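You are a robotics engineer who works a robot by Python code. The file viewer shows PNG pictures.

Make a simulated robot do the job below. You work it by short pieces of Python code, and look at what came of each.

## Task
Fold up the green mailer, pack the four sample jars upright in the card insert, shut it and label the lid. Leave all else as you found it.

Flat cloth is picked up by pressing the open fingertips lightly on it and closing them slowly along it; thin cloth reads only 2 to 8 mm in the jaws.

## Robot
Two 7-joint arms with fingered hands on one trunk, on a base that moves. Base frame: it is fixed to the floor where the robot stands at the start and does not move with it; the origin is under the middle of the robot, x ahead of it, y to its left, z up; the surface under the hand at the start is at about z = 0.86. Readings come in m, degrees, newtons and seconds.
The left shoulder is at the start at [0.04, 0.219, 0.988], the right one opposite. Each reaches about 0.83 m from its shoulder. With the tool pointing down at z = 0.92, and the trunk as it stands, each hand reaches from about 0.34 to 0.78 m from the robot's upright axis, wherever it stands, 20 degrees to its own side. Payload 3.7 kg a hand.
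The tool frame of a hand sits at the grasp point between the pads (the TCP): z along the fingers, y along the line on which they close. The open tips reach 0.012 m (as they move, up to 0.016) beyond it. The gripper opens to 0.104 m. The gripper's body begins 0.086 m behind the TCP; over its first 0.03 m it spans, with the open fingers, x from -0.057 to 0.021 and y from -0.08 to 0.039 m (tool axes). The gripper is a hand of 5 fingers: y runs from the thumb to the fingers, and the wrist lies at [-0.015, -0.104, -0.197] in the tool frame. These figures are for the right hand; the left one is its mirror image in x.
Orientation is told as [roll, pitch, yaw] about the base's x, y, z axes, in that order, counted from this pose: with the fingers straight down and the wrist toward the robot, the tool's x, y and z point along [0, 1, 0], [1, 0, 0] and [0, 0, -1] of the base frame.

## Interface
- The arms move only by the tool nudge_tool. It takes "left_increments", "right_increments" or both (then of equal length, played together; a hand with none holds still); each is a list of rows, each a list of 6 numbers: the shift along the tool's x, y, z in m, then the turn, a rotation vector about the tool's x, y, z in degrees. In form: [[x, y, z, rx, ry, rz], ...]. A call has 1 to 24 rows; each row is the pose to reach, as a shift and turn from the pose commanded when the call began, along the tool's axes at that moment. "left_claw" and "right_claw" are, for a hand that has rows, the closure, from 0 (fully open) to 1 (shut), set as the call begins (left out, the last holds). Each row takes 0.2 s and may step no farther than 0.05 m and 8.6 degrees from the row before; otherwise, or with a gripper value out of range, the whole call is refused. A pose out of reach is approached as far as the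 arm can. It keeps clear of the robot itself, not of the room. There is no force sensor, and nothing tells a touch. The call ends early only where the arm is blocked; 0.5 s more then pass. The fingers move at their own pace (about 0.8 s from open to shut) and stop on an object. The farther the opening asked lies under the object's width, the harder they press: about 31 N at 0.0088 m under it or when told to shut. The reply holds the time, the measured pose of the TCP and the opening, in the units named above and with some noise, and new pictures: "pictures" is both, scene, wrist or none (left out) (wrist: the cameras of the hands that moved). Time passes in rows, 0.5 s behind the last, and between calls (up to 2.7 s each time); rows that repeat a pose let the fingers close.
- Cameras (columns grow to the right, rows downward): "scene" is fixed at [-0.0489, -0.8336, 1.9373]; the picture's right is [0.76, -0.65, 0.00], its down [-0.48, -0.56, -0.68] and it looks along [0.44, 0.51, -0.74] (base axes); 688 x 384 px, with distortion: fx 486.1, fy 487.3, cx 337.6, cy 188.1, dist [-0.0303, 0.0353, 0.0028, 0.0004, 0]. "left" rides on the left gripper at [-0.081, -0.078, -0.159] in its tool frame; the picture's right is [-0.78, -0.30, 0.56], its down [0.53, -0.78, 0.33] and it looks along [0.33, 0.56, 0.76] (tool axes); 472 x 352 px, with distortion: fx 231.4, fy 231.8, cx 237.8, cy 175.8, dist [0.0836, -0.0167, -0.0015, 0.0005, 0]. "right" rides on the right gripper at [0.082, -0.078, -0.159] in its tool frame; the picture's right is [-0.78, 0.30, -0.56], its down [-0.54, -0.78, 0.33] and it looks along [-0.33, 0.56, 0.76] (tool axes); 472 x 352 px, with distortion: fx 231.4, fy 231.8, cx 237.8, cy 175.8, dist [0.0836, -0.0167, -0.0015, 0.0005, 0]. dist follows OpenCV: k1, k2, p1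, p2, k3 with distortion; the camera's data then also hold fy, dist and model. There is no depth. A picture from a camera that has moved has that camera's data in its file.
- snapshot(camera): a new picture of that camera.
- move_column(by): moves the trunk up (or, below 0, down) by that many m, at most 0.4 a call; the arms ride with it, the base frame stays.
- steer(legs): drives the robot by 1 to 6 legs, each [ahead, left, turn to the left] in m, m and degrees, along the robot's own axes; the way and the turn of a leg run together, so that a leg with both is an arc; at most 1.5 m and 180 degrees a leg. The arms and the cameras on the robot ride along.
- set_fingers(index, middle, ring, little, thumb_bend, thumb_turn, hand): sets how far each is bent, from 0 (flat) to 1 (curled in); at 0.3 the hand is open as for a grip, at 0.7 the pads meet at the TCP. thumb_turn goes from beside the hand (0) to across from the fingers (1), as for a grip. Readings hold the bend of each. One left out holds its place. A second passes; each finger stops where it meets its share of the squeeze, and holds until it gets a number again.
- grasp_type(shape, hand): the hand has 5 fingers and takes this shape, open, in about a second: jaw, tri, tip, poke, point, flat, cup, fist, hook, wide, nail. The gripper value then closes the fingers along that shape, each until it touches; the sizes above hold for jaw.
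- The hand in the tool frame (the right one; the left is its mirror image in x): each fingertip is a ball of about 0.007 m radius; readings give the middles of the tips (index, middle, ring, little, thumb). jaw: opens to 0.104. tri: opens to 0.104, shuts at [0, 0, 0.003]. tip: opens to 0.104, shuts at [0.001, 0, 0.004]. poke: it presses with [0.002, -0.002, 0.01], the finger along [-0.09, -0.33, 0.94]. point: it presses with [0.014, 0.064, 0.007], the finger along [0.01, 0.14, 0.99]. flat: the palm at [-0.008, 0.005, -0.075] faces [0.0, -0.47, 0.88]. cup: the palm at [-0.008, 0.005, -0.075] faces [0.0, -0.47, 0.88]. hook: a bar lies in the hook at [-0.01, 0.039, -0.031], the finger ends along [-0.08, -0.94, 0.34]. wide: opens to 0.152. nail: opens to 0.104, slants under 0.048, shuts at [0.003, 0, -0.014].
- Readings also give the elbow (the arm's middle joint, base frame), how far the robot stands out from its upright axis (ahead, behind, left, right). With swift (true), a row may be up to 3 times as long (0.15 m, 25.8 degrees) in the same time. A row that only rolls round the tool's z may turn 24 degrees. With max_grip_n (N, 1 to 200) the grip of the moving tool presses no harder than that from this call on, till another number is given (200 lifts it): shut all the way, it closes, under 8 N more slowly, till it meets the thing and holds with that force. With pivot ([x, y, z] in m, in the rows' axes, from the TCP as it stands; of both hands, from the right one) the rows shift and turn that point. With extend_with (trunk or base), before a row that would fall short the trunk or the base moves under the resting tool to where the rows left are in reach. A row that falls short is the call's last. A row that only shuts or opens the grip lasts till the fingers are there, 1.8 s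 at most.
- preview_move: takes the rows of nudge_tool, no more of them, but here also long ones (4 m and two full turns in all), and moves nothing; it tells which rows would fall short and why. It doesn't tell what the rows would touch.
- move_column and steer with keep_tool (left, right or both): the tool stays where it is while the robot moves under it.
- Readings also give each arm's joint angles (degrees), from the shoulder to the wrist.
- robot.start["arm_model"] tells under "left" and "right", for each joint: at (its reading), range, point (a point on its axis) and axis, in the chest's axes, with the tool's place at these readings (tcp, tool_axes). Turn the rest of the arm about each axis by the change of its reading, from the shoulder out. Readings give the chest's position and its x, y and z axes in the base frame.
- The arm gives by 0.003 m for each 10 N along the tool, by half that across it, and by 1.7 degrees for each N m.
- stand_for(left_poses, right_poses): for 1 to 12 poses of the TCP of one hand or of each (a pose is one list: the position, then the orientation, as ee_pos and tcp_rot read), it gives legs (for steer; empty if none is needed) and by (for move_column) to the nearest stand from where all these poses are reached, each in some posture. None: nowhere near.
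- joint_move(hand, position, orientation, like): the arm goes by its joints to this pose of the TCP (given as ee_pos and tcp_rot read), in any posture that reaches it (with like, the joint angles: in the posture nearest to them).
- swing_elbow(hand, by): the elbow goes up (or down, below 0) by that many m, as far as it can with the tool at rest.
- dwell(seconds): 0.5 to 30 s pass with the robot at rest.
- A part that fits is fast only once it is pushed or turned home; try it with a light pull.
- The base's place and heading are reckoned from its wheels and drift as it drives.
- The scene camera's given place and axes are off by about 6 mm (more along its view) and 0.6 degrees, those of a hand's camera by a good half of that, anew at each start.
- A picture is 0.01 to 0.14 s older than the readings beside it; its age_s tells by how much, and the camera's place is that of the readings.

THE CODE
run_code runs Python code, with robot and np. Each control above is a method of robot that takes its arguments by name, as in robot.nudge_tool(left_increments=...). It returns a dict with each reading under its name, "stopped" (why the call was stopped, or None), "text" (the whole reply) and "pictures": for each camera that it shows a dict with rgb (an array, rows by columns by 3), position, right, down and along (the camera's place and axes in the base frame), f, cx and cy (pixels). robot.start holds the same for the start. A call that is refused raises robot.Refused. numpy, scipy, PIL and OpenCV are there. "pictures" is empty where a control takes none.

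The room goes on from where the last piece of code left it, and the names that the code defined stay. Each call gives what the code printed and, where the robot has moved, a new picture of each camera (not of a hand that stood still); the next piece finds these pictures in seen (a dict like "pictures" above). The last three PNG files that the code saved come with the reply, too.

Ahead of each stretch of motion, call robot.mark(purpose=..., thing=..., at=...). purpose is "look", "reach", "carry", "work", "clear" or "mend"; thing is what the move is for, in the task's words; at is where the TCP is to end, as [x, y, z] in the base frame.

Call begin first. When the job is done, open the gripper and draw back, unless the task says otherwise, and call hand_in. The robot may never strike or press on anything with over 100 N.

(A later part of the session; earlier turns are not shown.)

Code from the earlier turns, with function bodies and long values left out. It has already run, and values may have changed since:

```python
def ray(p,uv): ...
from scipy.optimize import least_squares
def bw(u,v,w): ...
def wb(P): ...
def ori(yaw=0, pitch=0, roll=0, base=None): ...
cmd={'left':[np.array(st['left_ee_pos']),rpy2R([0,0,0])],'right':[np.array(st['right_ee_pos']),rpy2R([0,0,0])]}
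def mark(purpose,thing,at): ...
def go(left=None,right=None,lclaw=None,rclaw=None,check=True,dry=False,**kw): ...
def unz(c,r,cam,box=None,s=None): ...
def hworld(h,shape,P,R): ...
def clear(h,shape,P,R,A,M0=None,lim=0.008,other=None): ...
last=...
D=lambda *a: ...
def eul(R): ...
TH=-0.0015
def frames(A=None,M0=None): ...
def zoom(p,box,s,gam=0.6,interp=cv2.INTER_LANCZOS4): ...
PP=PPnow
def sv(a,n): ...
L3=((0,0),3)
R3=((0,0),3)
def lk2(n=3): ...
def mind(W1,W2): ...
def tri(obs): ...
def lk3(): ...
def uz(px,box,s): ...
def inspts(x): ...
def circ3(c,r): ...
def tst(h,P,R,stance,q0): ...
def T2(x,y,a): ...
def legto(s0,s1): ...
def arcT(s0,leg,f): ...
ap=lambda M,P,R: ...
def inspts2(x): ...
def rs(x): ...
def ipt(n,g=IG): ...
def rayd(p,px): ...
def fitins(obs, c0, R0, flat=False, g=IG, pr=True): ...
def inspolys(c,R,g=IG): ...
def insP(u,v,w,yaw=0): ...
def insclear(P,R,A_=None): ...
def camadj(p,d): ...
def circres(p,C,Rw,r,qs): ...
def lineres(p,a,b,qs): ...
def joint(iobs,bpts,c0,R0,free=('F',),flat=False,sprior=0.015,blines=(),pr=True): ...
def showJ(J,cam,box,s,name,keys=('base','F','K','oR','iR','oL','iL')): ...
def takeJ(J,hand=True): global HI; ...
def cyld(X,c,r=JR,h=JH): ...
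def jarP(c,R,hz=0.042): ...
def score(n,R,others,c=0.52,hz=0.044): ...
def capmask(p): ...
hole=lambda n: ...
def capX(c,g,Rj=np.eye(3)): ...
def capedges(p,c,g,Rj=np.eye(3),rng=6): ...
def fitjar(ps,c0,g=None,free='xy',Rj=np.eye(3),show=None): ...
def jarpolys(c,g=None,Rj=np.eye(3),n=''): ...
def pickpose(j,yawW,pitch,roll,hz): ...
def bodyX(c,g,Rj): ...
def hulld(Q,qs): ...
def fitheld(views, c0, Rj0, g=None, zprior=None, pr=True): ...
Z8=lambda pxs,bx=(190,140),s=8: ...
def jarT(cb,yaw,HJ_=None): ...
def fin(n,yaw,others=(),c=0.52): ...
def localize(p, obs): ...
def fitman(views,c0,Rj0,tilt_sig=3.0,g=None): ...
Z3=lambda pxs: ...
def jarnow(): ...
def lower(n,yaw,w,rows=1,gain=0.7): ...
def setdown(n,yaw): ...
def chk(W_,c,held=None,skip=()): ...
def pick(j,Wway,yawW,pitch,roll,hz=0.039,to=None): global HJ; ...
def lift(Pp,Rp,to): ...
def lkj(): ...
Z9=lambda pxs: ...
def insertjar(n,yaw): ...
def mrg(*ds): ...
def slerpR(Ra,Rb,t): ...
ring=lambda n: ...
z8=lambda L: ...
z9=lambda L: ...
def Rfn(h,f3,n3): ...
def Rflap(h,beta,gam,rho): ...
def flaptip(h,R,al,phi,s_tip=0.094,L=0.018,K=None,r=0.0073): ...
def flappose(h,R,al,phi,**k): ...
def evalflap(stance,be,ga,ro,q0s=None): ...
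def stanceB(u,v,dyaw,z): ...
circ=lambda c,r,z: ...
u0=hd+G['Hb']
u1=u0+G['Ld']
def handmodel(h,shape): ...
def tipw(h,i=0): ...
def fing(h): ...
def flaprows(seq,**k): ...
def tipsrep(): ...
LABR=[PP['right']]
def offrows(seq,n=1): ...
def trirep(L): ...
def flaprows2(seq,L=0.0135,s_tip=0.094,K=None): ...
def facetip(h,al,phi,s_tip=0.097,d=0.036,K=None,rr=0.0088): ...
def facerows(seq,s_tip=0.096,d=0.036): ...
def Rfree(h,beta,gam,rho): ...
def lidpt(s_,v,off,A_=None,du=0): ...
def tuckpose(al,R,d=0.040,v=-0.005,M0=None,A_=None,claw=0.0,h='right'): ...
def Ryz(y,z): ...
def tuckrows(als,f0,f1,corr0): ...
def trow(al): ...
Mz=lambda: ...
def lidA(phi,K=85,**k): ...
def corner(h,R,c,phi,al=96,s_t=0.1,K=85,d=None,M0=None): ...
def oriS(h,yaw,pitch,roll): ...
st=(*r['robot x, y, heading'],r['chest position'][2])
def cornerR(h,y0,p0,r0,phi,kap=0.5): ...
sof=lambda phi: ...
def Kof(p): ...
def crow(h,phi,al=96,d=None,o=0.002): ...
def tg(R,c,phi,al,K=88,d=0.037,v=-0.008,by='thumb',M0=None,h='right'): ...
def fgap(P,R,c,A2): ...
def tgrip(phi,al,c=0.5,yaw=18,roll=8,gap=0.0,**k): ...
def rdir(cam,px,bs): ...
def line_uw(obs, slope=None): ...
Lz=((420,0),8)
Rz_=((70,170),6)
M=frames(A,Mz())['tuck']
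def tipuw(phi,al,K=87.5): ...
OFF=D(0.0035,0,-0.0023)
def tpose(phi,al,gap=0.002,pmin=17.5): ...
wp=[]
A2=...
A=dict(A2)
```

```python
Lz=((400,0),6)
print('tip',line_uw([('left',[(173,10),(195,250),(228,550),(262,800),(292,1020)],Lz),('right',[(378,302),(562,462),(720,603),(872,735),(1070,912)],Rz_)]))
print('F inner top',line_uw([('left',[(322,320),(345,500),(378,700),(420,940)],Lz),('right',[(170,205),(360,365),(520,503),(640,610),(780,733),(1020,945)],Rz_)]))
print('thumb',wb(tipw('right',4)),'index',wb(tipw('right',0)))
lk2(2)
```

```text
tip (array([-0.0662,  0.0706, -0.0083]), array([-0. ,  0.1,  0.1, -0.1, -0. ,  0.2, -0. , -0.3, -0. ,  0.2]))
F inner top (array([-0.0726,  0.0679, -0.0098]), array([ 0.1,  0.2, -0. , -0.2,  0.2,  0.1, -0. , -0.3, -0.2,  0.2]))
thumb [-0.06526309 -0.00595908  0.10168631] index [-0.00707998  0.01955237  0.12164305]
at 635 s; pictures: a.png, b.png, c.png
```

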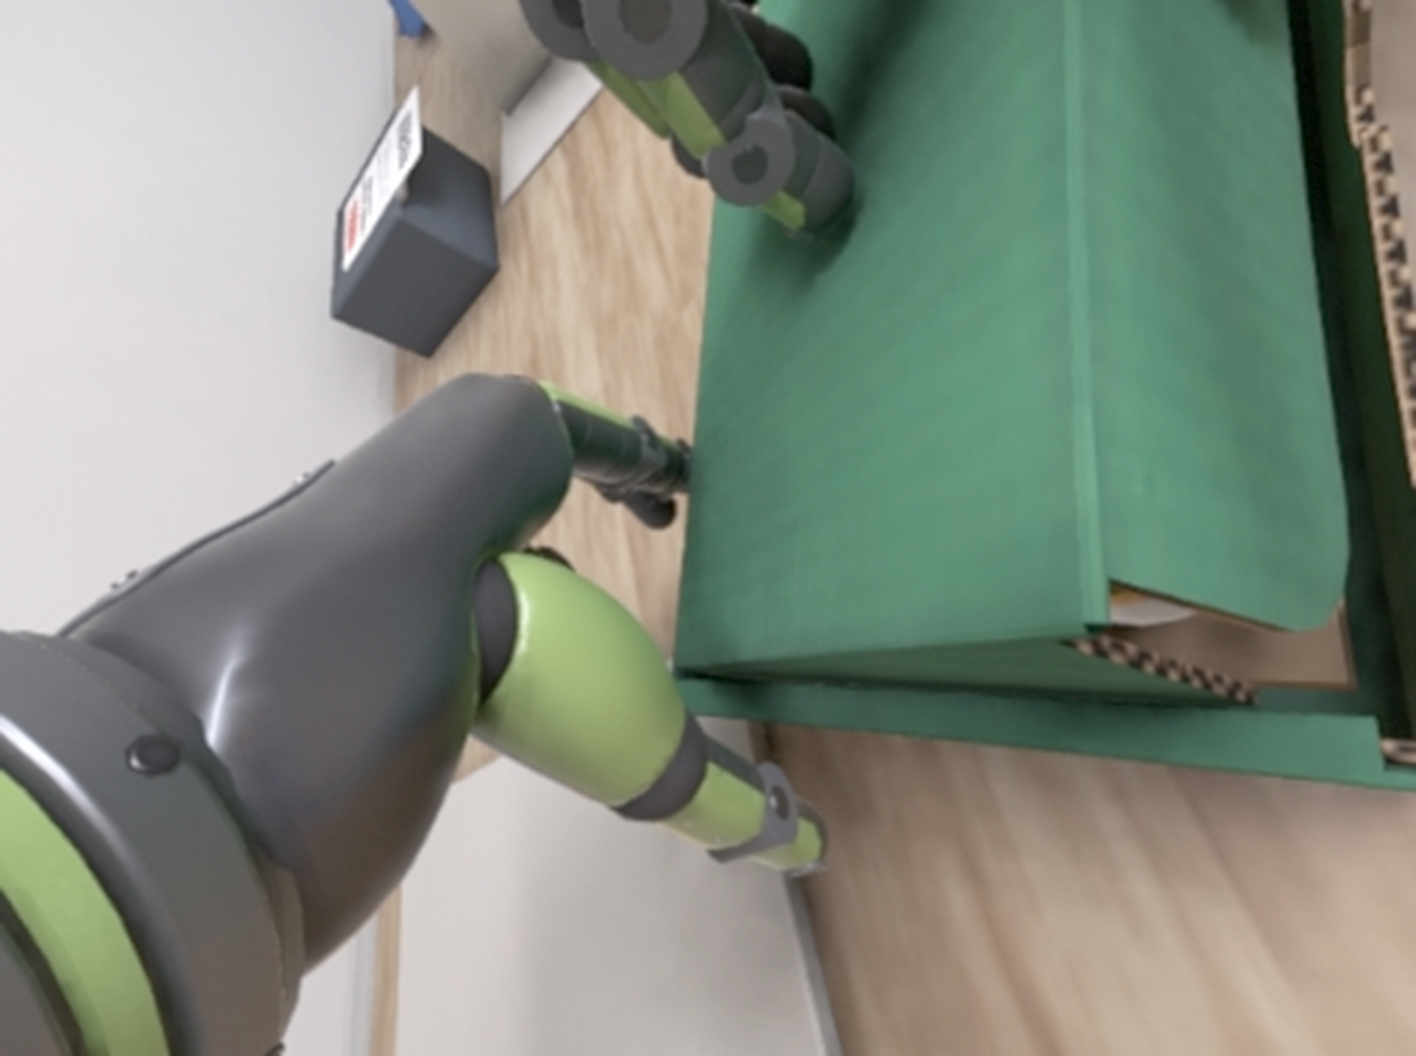

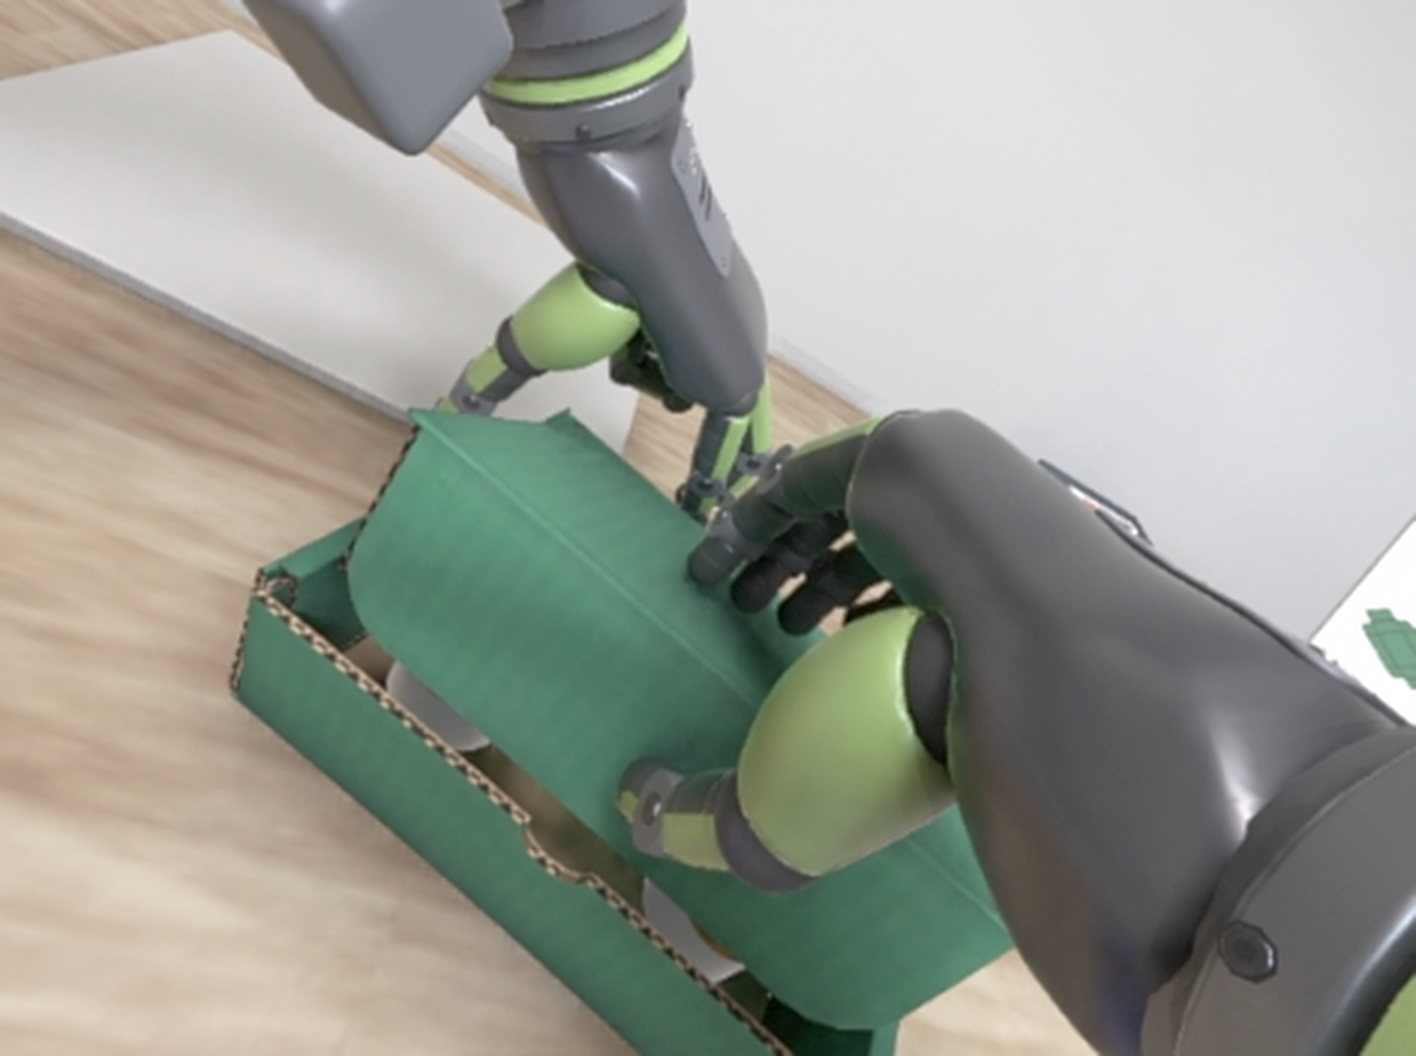

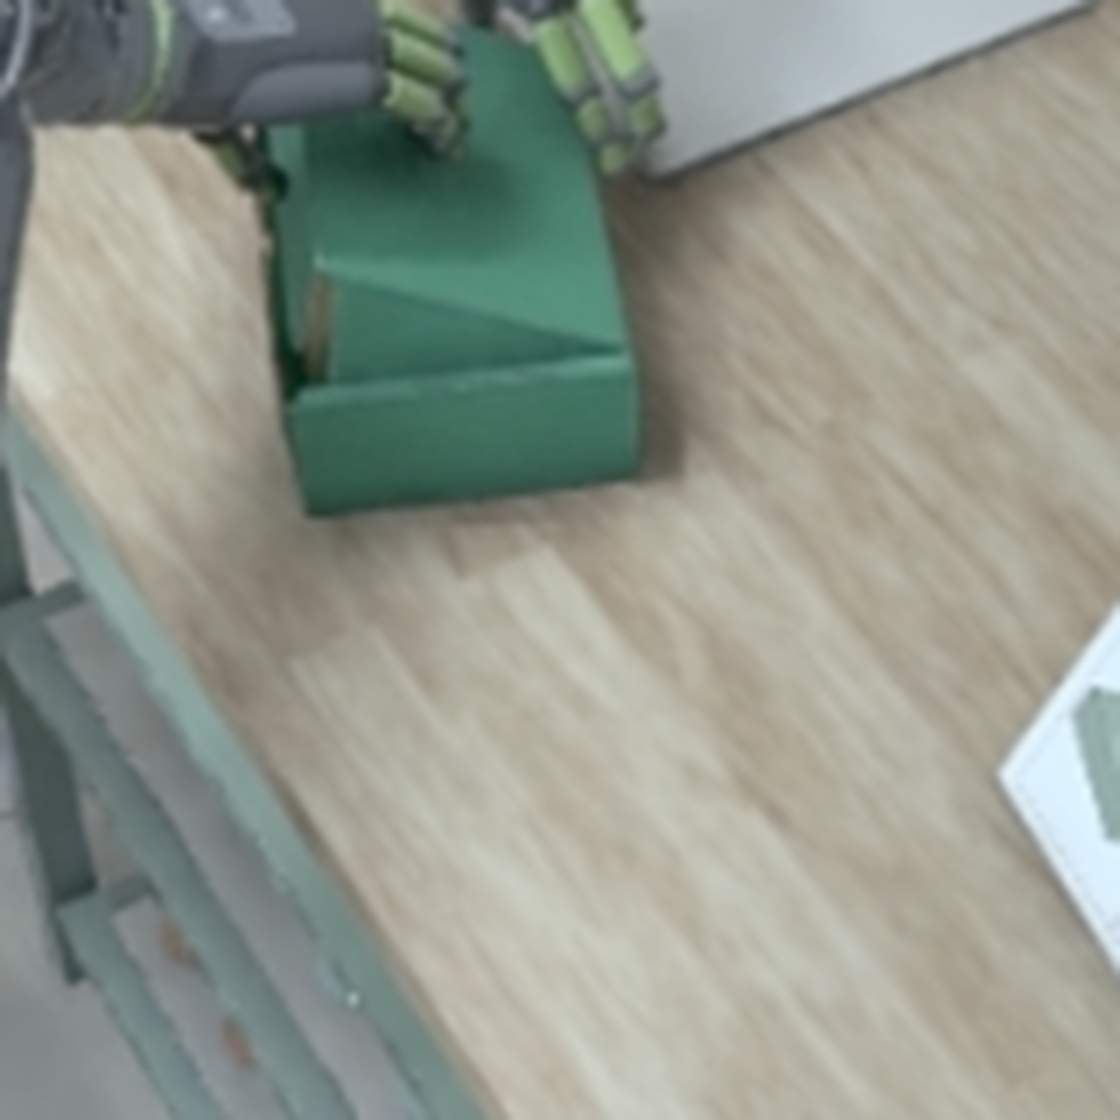

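```python
def al_wall(phi):
    # tuck angle with its tip on the front wall's inner face
    for al in np.arange(104,70,-0.25):
        t,_=tipuw(phi,al)
        if t[0]<-(0.0693+max(t[1],0)*0.06): return al
wp=[];AS=[]
for phi,al,gp in [(23,102,0.0015),(21,101,0.001),(19,99.5,0.0005),(17.5,98,0.0)]:
    P,R,A2,p=tpose(phi,al,gap=gp); wp.append((P,R,1)); AS.append(A2); print(phi,wb(P).round(4),round(p,1))
hm=handmodel('right',0.5); fm=(hm['index'][-1,:3]+hm['middle'][-1,:3])/2
X=P+R@fm; Xl=np.linalg.inv(frames(A2,Mz())['lid'])@np.r_[X,1]; print(Xl[0]-u0,Xl[1],Xl[2]-TH)
Xl0=Xl.copy()
def fpose(phi,pitch,dz=0.0):
    A2=lidA(phi,87.5,tuck=al_wall(phi),fL=88,fR=88); R=ori(18,pitch,8)
    X=(frames(A2,Mz())['lid']@Xl0)[:3]
    return X-R@fm+D(0,0,dz),R,A2
for phi,p in [(16,16),(14,10.5),(12,5),(9.5,0.5),(7,-3),(5,-5),(2.5,-6),(0,-6)]:
    P,R,A2=fpose(phi,p); 
    if phi>=5: wp.append((P,R,1)); AS.append(A2)
    W=hworld('right',0.5,P,R)
    print(phi,A2['tuck'],wb(P).round(4),clear('right',0.5,P,R,A2,M0=Mz(),lim=0.008),tst('right',P,R,st,np.array(last['right_joint angles'])),round(1000*mind(W,hworld('left',('tri',0.1),*cmd['left']))))
go(right=wp,dry=True);
```

```text
23 [-0.0357  0.0046  0.1086] 19.1
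21 [-0.0373  0.0045  0.1046] 20.5
19 [-0.0391  0.0044  0.1006] 21.9
17.5 [-0.0405  0.0043  0.0976] 22.7
0.08933494457662366 0.012814703444401276 -0.007679784651418111
16 94.75 [-0.0419  0.0041  0.0993] [(-2, 'middle11', 'lid'), (-1, 'index11', 'lid'), (-1, 'thumb15', 'tuck'), (1, 'ring11', 'lid')] 30(e113) 58
14 94.25 [-0.043   0.0041  0.0995] [(-2, 'middle11', 'lid'), (0, 'index11', 'lid'), (1, 'ring11', 'lid'), (2, 'thumb15', 'tuck'), (7, 'thumb13', 'lid')] 34(e109) 56
12 93.5 [-0.0438  0.0042  0.0997] [(-2, 'middle11', 'lid'), (0, 'index11', 'lid'), (0, 'ring11', 'lid'), (4, 'thumb15', 'tuck'), (5, 'thumb14', 'lid')] 38(e105) 53
9.5 92.5 [-0.0445  0.0043  0.0985] [(-2, 'middle11', 'lid'), (0, 'index11', 'lid'), (0, 'ring11', 'lid'), (5, 'thumb15', 'lid'), (5, 'thumb15', 'tuck')] 42(e101) 52
7 91.25 [-0.045   0.0044  0.0967] [(-2, 'middle11', 'lid'), (0, 'index11', 'lid'), (0, 'ring11', 'lid'), (6, 'thumb15', 'lid'), (6, 'thumb15', 'tuck')] 41(e98) 50
5 90.0 [-0.0453  0.0045  0.0947] [(-2, 'middle11', 'lid'), (-1, 'ring11', 'lid'), (0, 'index11', 'lid')] 40(e96) 50
2.5 88.25 [-0.0457  0.0046  0.0914] [(-2, 'middle11', 'lid'), (-1, 'ring11', 'lid'), (0, 'index11', 'lid')] 40(e96) 50
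0 86.25 [-0.0461  0.0046  0.0875] [(-2, 'middle11', 'lid'), (-1, 'ring11', 'lid'), (0, 'index11', 'lid')] 40(e96) 51
10 rows every row is in reach
right fingertips at the last pose, as now bent (base frame): [[0.582, 0.098, 0.95], [0.578, 0.082, 0.947], [0.574, 0.065, 0.949], [0.573, 0.048, 0.958], [0.517, 0.109, 0.955]]
at 635 s; pictures: scene
```

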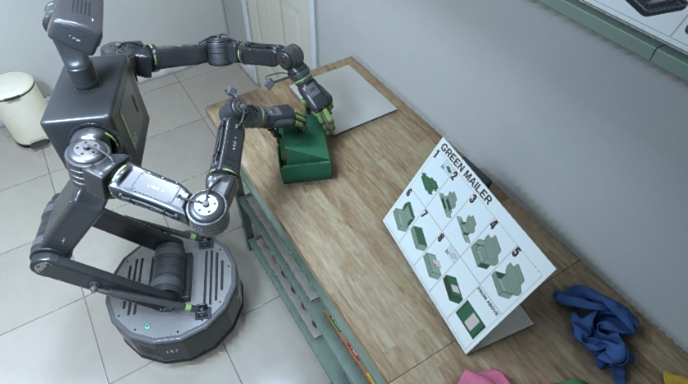

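```python
def fpose(phi,pitch,dz=0.0):
    A2=lidA(phi,87.5,tuck=al_wall(phi),fL=88,fR=88); R=ori(18,pitch,8)
    X=Xl0.copy(); X[0]+=0.003-0.0072*np.radians((20-pitch)+(17-phi))
    X=(frames(A2,Mz())['lid']@X)[:3]
    return X-R@fm+D(0,0,dz),R,A2
wp=wp[:4]
for phi,p in [(16.5,19.5),(15,14),(13.5,8.5),(11.5,3.5),(9.5,-1),(7,-4.5),(5,-6.5)]:
    P,R,A2=fpose(phi,p); wp.append((P,R,1)); print(phi,clear('right',0.5,P,R,A2,M0=Mz(),lim=0.008))
mark('work','lid of the mailer (shut it)',wp[-1][0])
go(right=wp); A=dict(A2)
lk2(3)
```

```text
16.5 [(-1, 'index11', 'lid'), (-1, 'middle11', 'lid'), (-1, 'thumb15', 'tuck'), (1, 'ring11', 'lid'), (6, 'thumb15', 'F')]
15 [(-2, 'middle11', 'lid'), (0, 'index11', 'lid'), (1, 'ring11', 'lid'), (2, 'thumb15', 'tuck')]
13.5 [(-2, 'middle11', 'lid'), (0, 'index11', 'lid'), (1, 'ring11', 'lid'), (4, 'thumb15', 'tuck'), (7, 'thumb13', 'lid')]
11.5 [(-2, 'middle11', 'lid'), (0, 'index11', 'lid'), (0, 'ring11', 'lid'), (4, 'thumb15', 'tuck'), (6, 'thumb14', 'lid')]
9.5 [(-2, 'middle11', 'lid'), (0, 'index11', 'lid'), (0, 'ring11', 'lid'), (5, 'thumb15', 'lid'), (5, 'thumb15', 'tuck')]
7 [(-2, 'middle11', 'lid'), (0, 'index11', 'lid'), (0, 'ring11', 'lid'), (6, 'thumb15', 'lid'), (6, 'thumb15', 'tuck')]
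5 [(-2, 'middle11', 'lid'), (-1, 'ring11', 'lid'), (0, 'index11', 'lid')]
right tcp [0.5528 0.0978 0.9578] box [-0.0408  0.0035  0.0967] err mm [ 2.4 -1.1  1.3] deg [-0.2 -0.2  0.2] gap 0.0513 bend [0.5, 0.51, 0.5, 0.5, 0.5, 1.0] q [ 84  23 -73  95  65 -81  54]
at 638 s; pictures: scene, right, a.png, b.png, c.png
```

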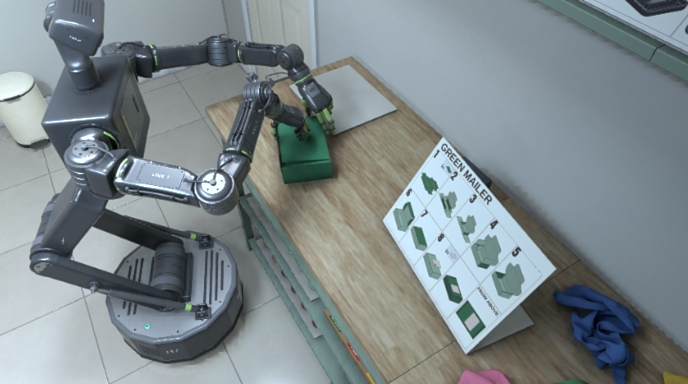

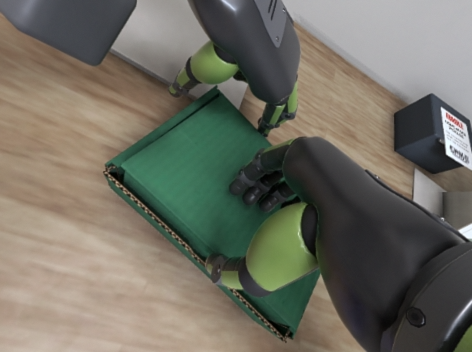

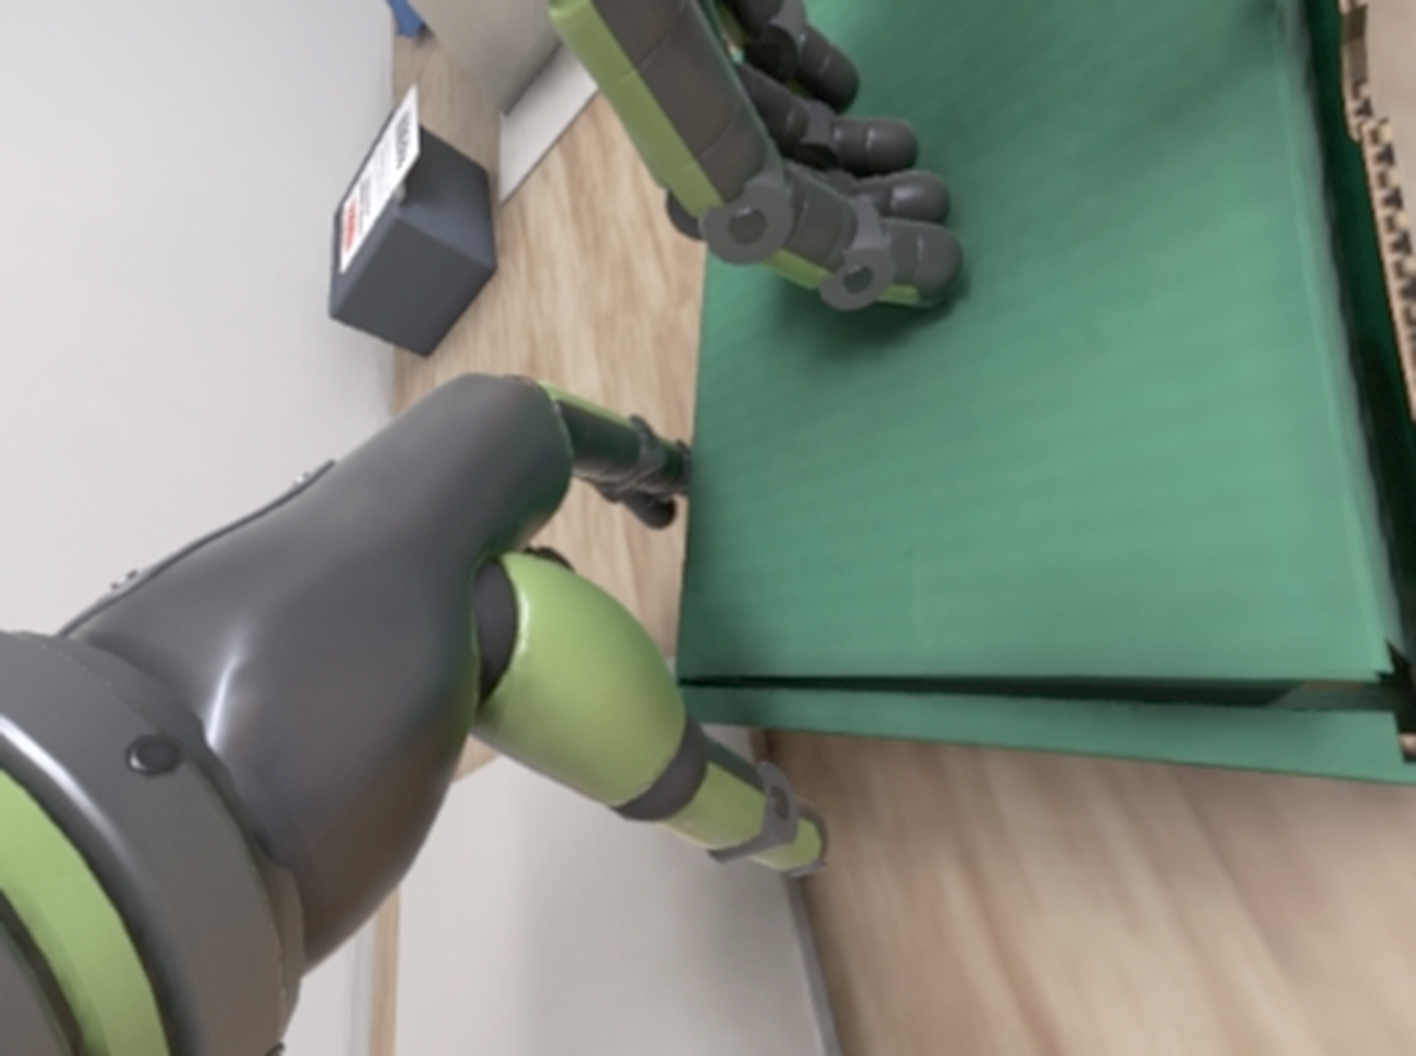

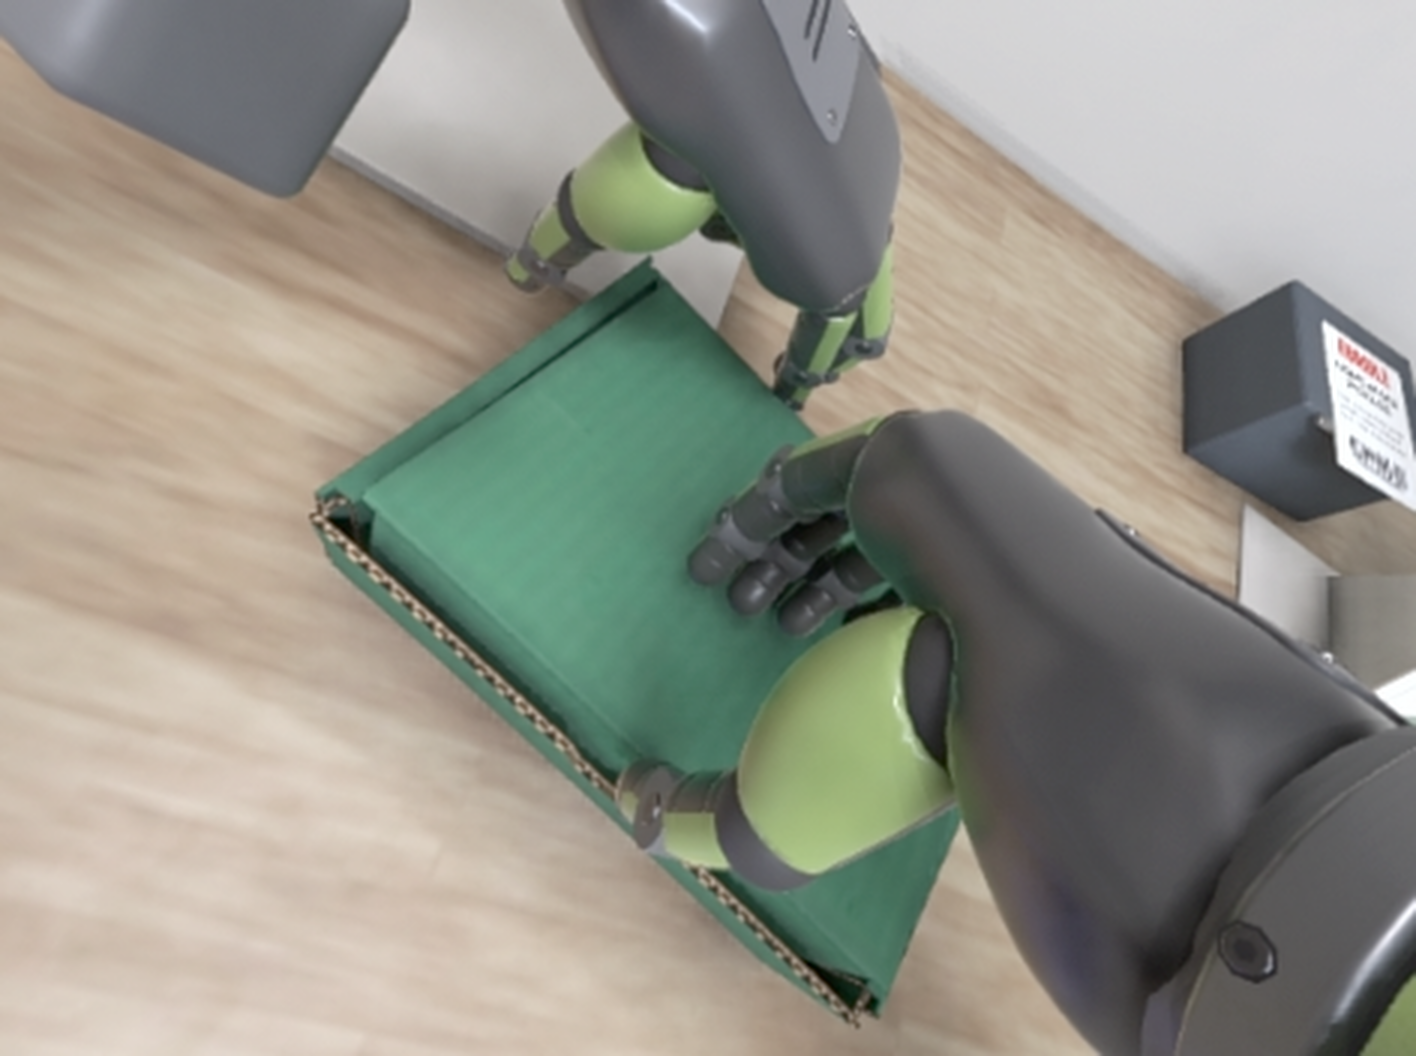

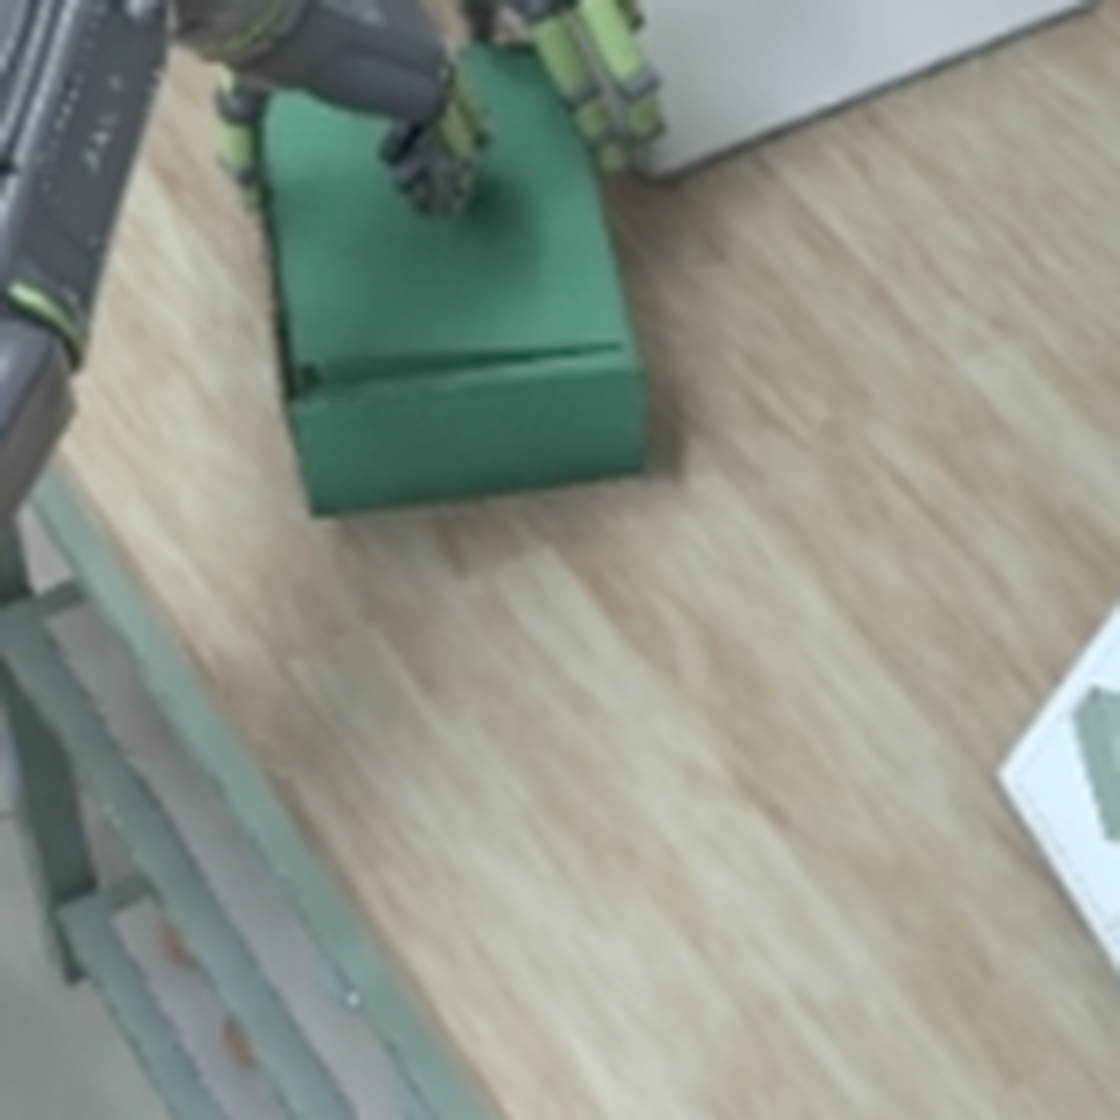

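```python
LABR.append(PP['right'])
print([wb(tipw('right',i)).round(4) for i in range(5)])
wp=[]
for phi,p in [(3,-7),(1,-7),(-0.7,-7),(-2,-7)]:
    A2=lidA(phi,87.5,tuck=86,fL=88,fR=88); R=ori(18,p,8)
    X=Xl0.copy(); X[0]+=0.003-0.0072*np.radians((20-p)+(17-phi))
    P=(frames(A2,Mz())['lid']@X)[:3]-R@fm; wp.append((P,R,1))
print(clear('right',0.5,P,R,A2,M0=Mz(),lim=0.008))
mark('work','lid of the mailer (press it home)',wp[-1][0])
go(right=wp); A=dict(A2)
print([wb(tipw('right',i)).round(4) for i in range(5)])
print(last['text'][:600])
lk2(3)
```

```text
[array([-0.0114,  0.0198,  0.0907]), array([-0.0088,  0.0032,  0.0875]), array([-0.0009, -0.0129,  0.0892]), array([ 0.0068, -0.0272,  0.0994]), array([-0.073 , -0.0068,  0.0972])]
[(-3, 'middle11', 'lid'), (-2, 'ring11', 'lid'), (0, 'index11', 'lid'), (7, 'thumb15', 'F')]
right tcp [0.5517 0.0981 0.9477] box [-0.0419  0.0032  0.0866] err mm [ 1.5 -1.4  1.6] deg [ 0.1 -0.2 -0.3] gap 0.0515 bend [0.5, 0.51, 0.5, 0.5, 0.5, 1.0] q [ 82  23 -73  96  64 -80  55]
[array([-0.0124,  0.0192,  0.0804]), array([-0.0087,  0.0023,  0.0783]), array([-0.0022, -0.0136,  0.0787]), array([ 0.0055, -0.028 ,  0.0889]), array([-0.0742, -0.0068,  0.0873])]
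clock: 638.9
left_ee_pos: [0.6881, 0.1133, 0.9214]
left_tcp_rot: [10.3, -0.1, -92.5]
left_finger_gap: 0.0949
left_shape: tri
left_bend: [0.33, 0.34, 0.95, 0.96, 0.34, 0.98]
left_fingertips: [[-0.009, 0.0552, 0.0038], [0.0083, 0.0537, 0.0041], [0.0254, -0.0068, -0.0553], [0.0366, -0.0085, -0.0626], [0.0001, -0.0551, 0.0028]]
left_joint angles: [75.2, 25.7, -63.1, 73.1, 73.9, -66.6, -21.6]
left_elbow: [0.5755, 0.4901, 1.0511]
right_ee_pos: [0.5517, 0.0981, 0.9477]
right_tcp_rot: [8.0, 6.8, -15.1]
right_finger_gap: 0.0515
right_shape: jaw
right_bend: [0.5, 0.51, 0.5, 0.5, 0.5, 1.0]
right_fingerti
at 639 s; pictures: scene, right, a.png, b.png, c.png
```

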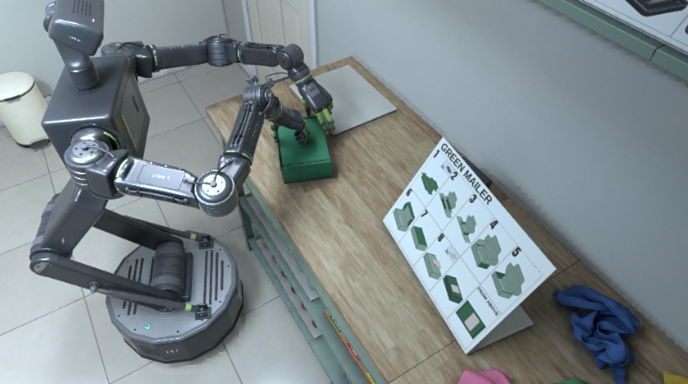

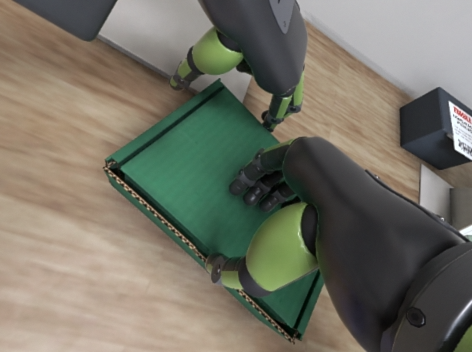

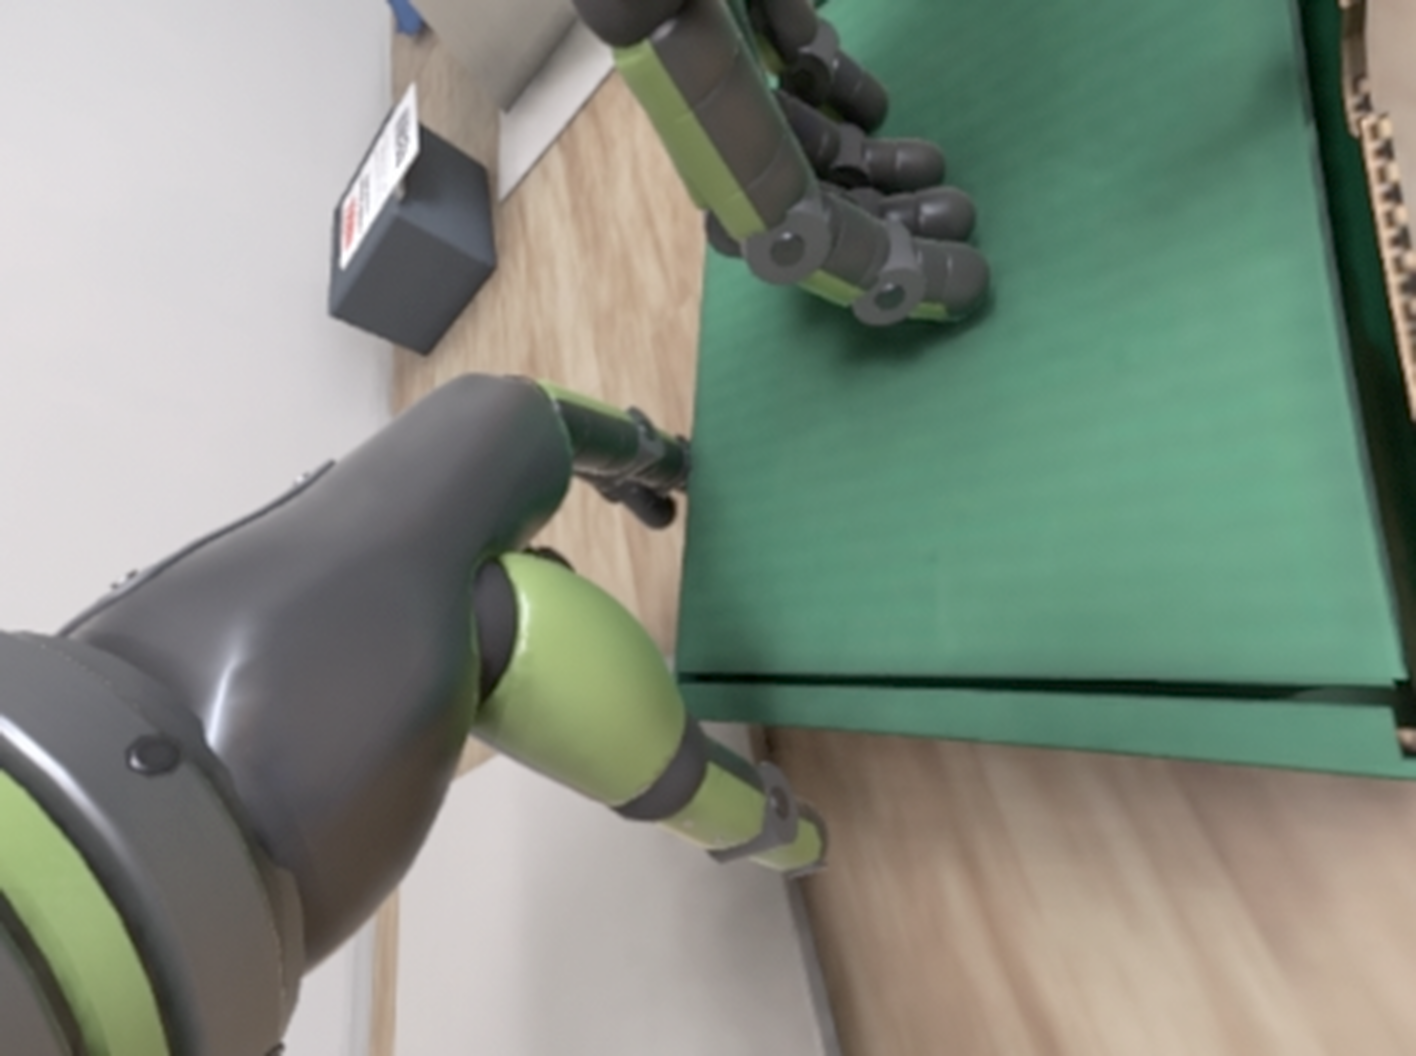

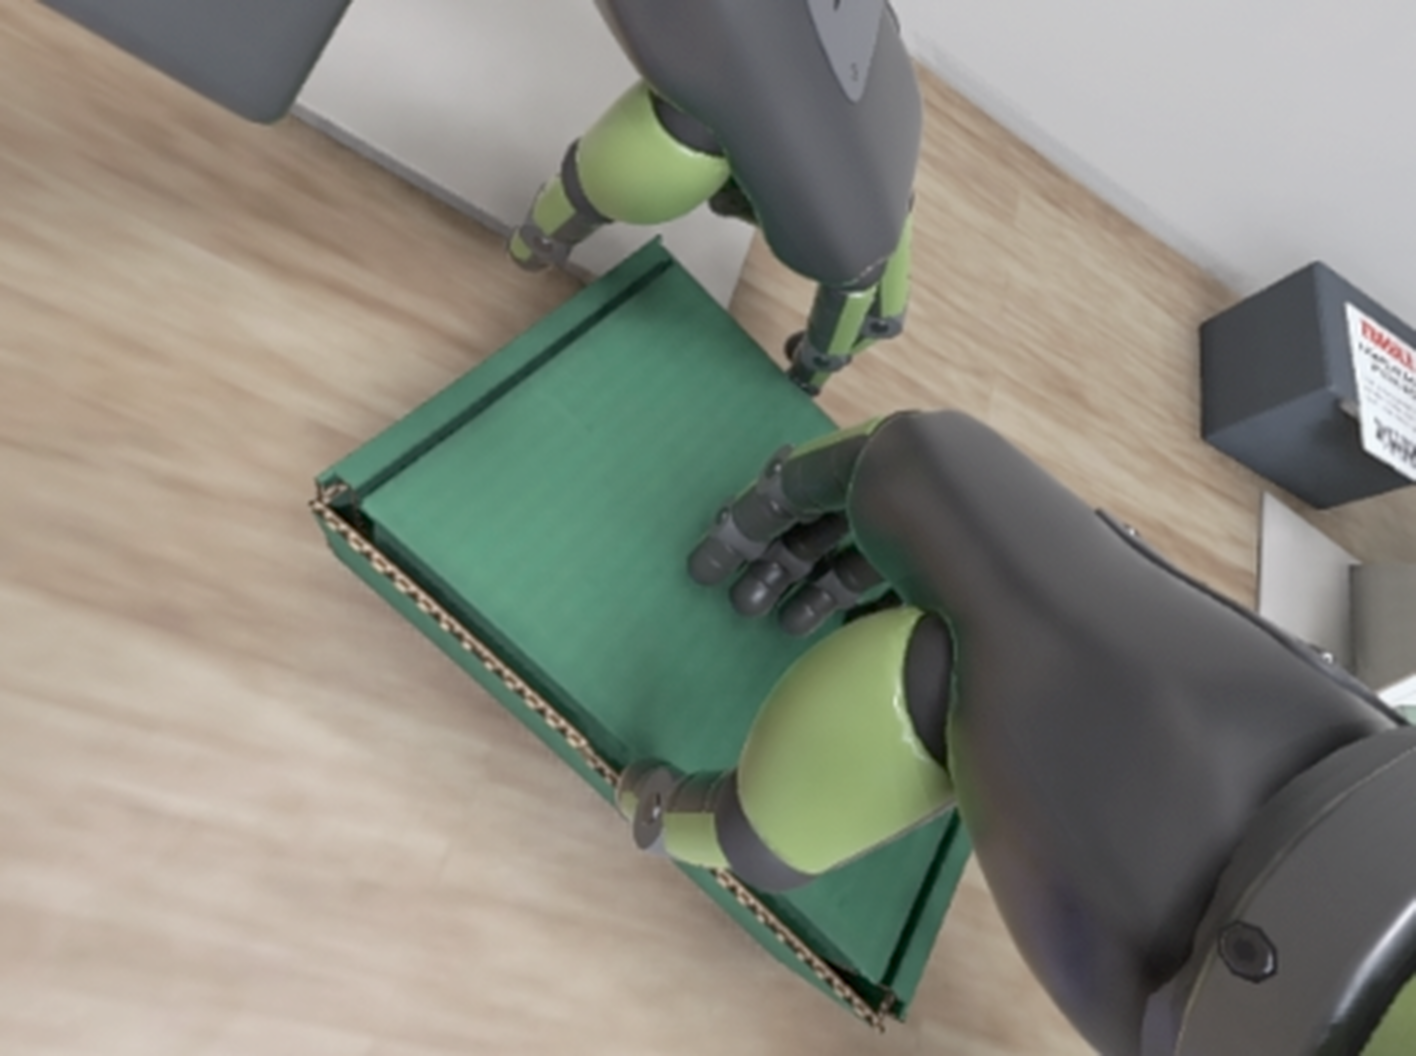

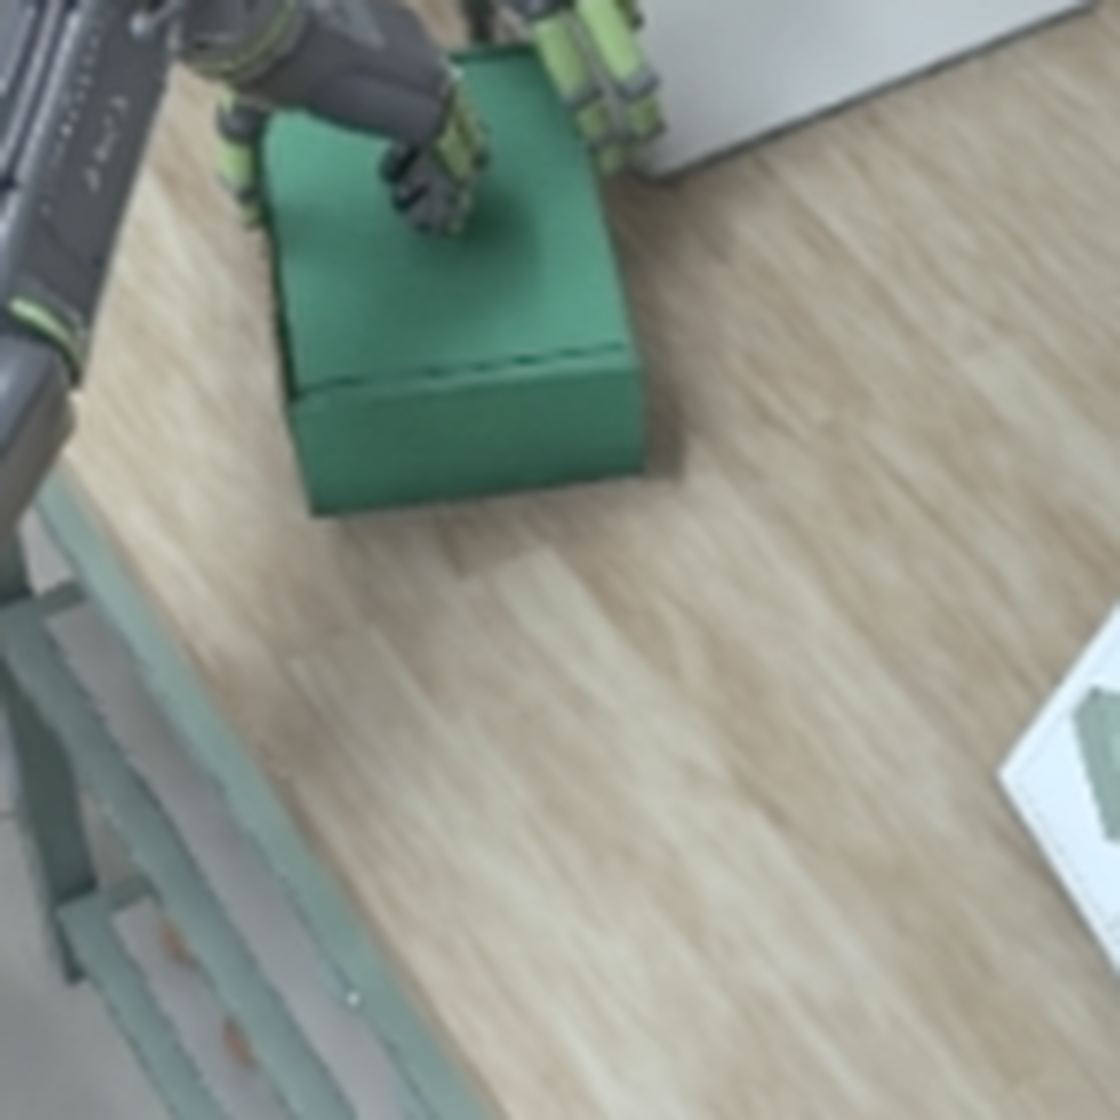

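```python
sv(zoom(PP['left'],(412,195,472,275),12,0.6),'a.png')
sv(zoom(PP['right'],(90,135,160,205),14,0.6),'b.png')
sv(zoom(PP['right'],(255,290,335,352),14,0.6),'c.png')
```

```text
at 639 s; pictures: a.png, b.png, c.png
```

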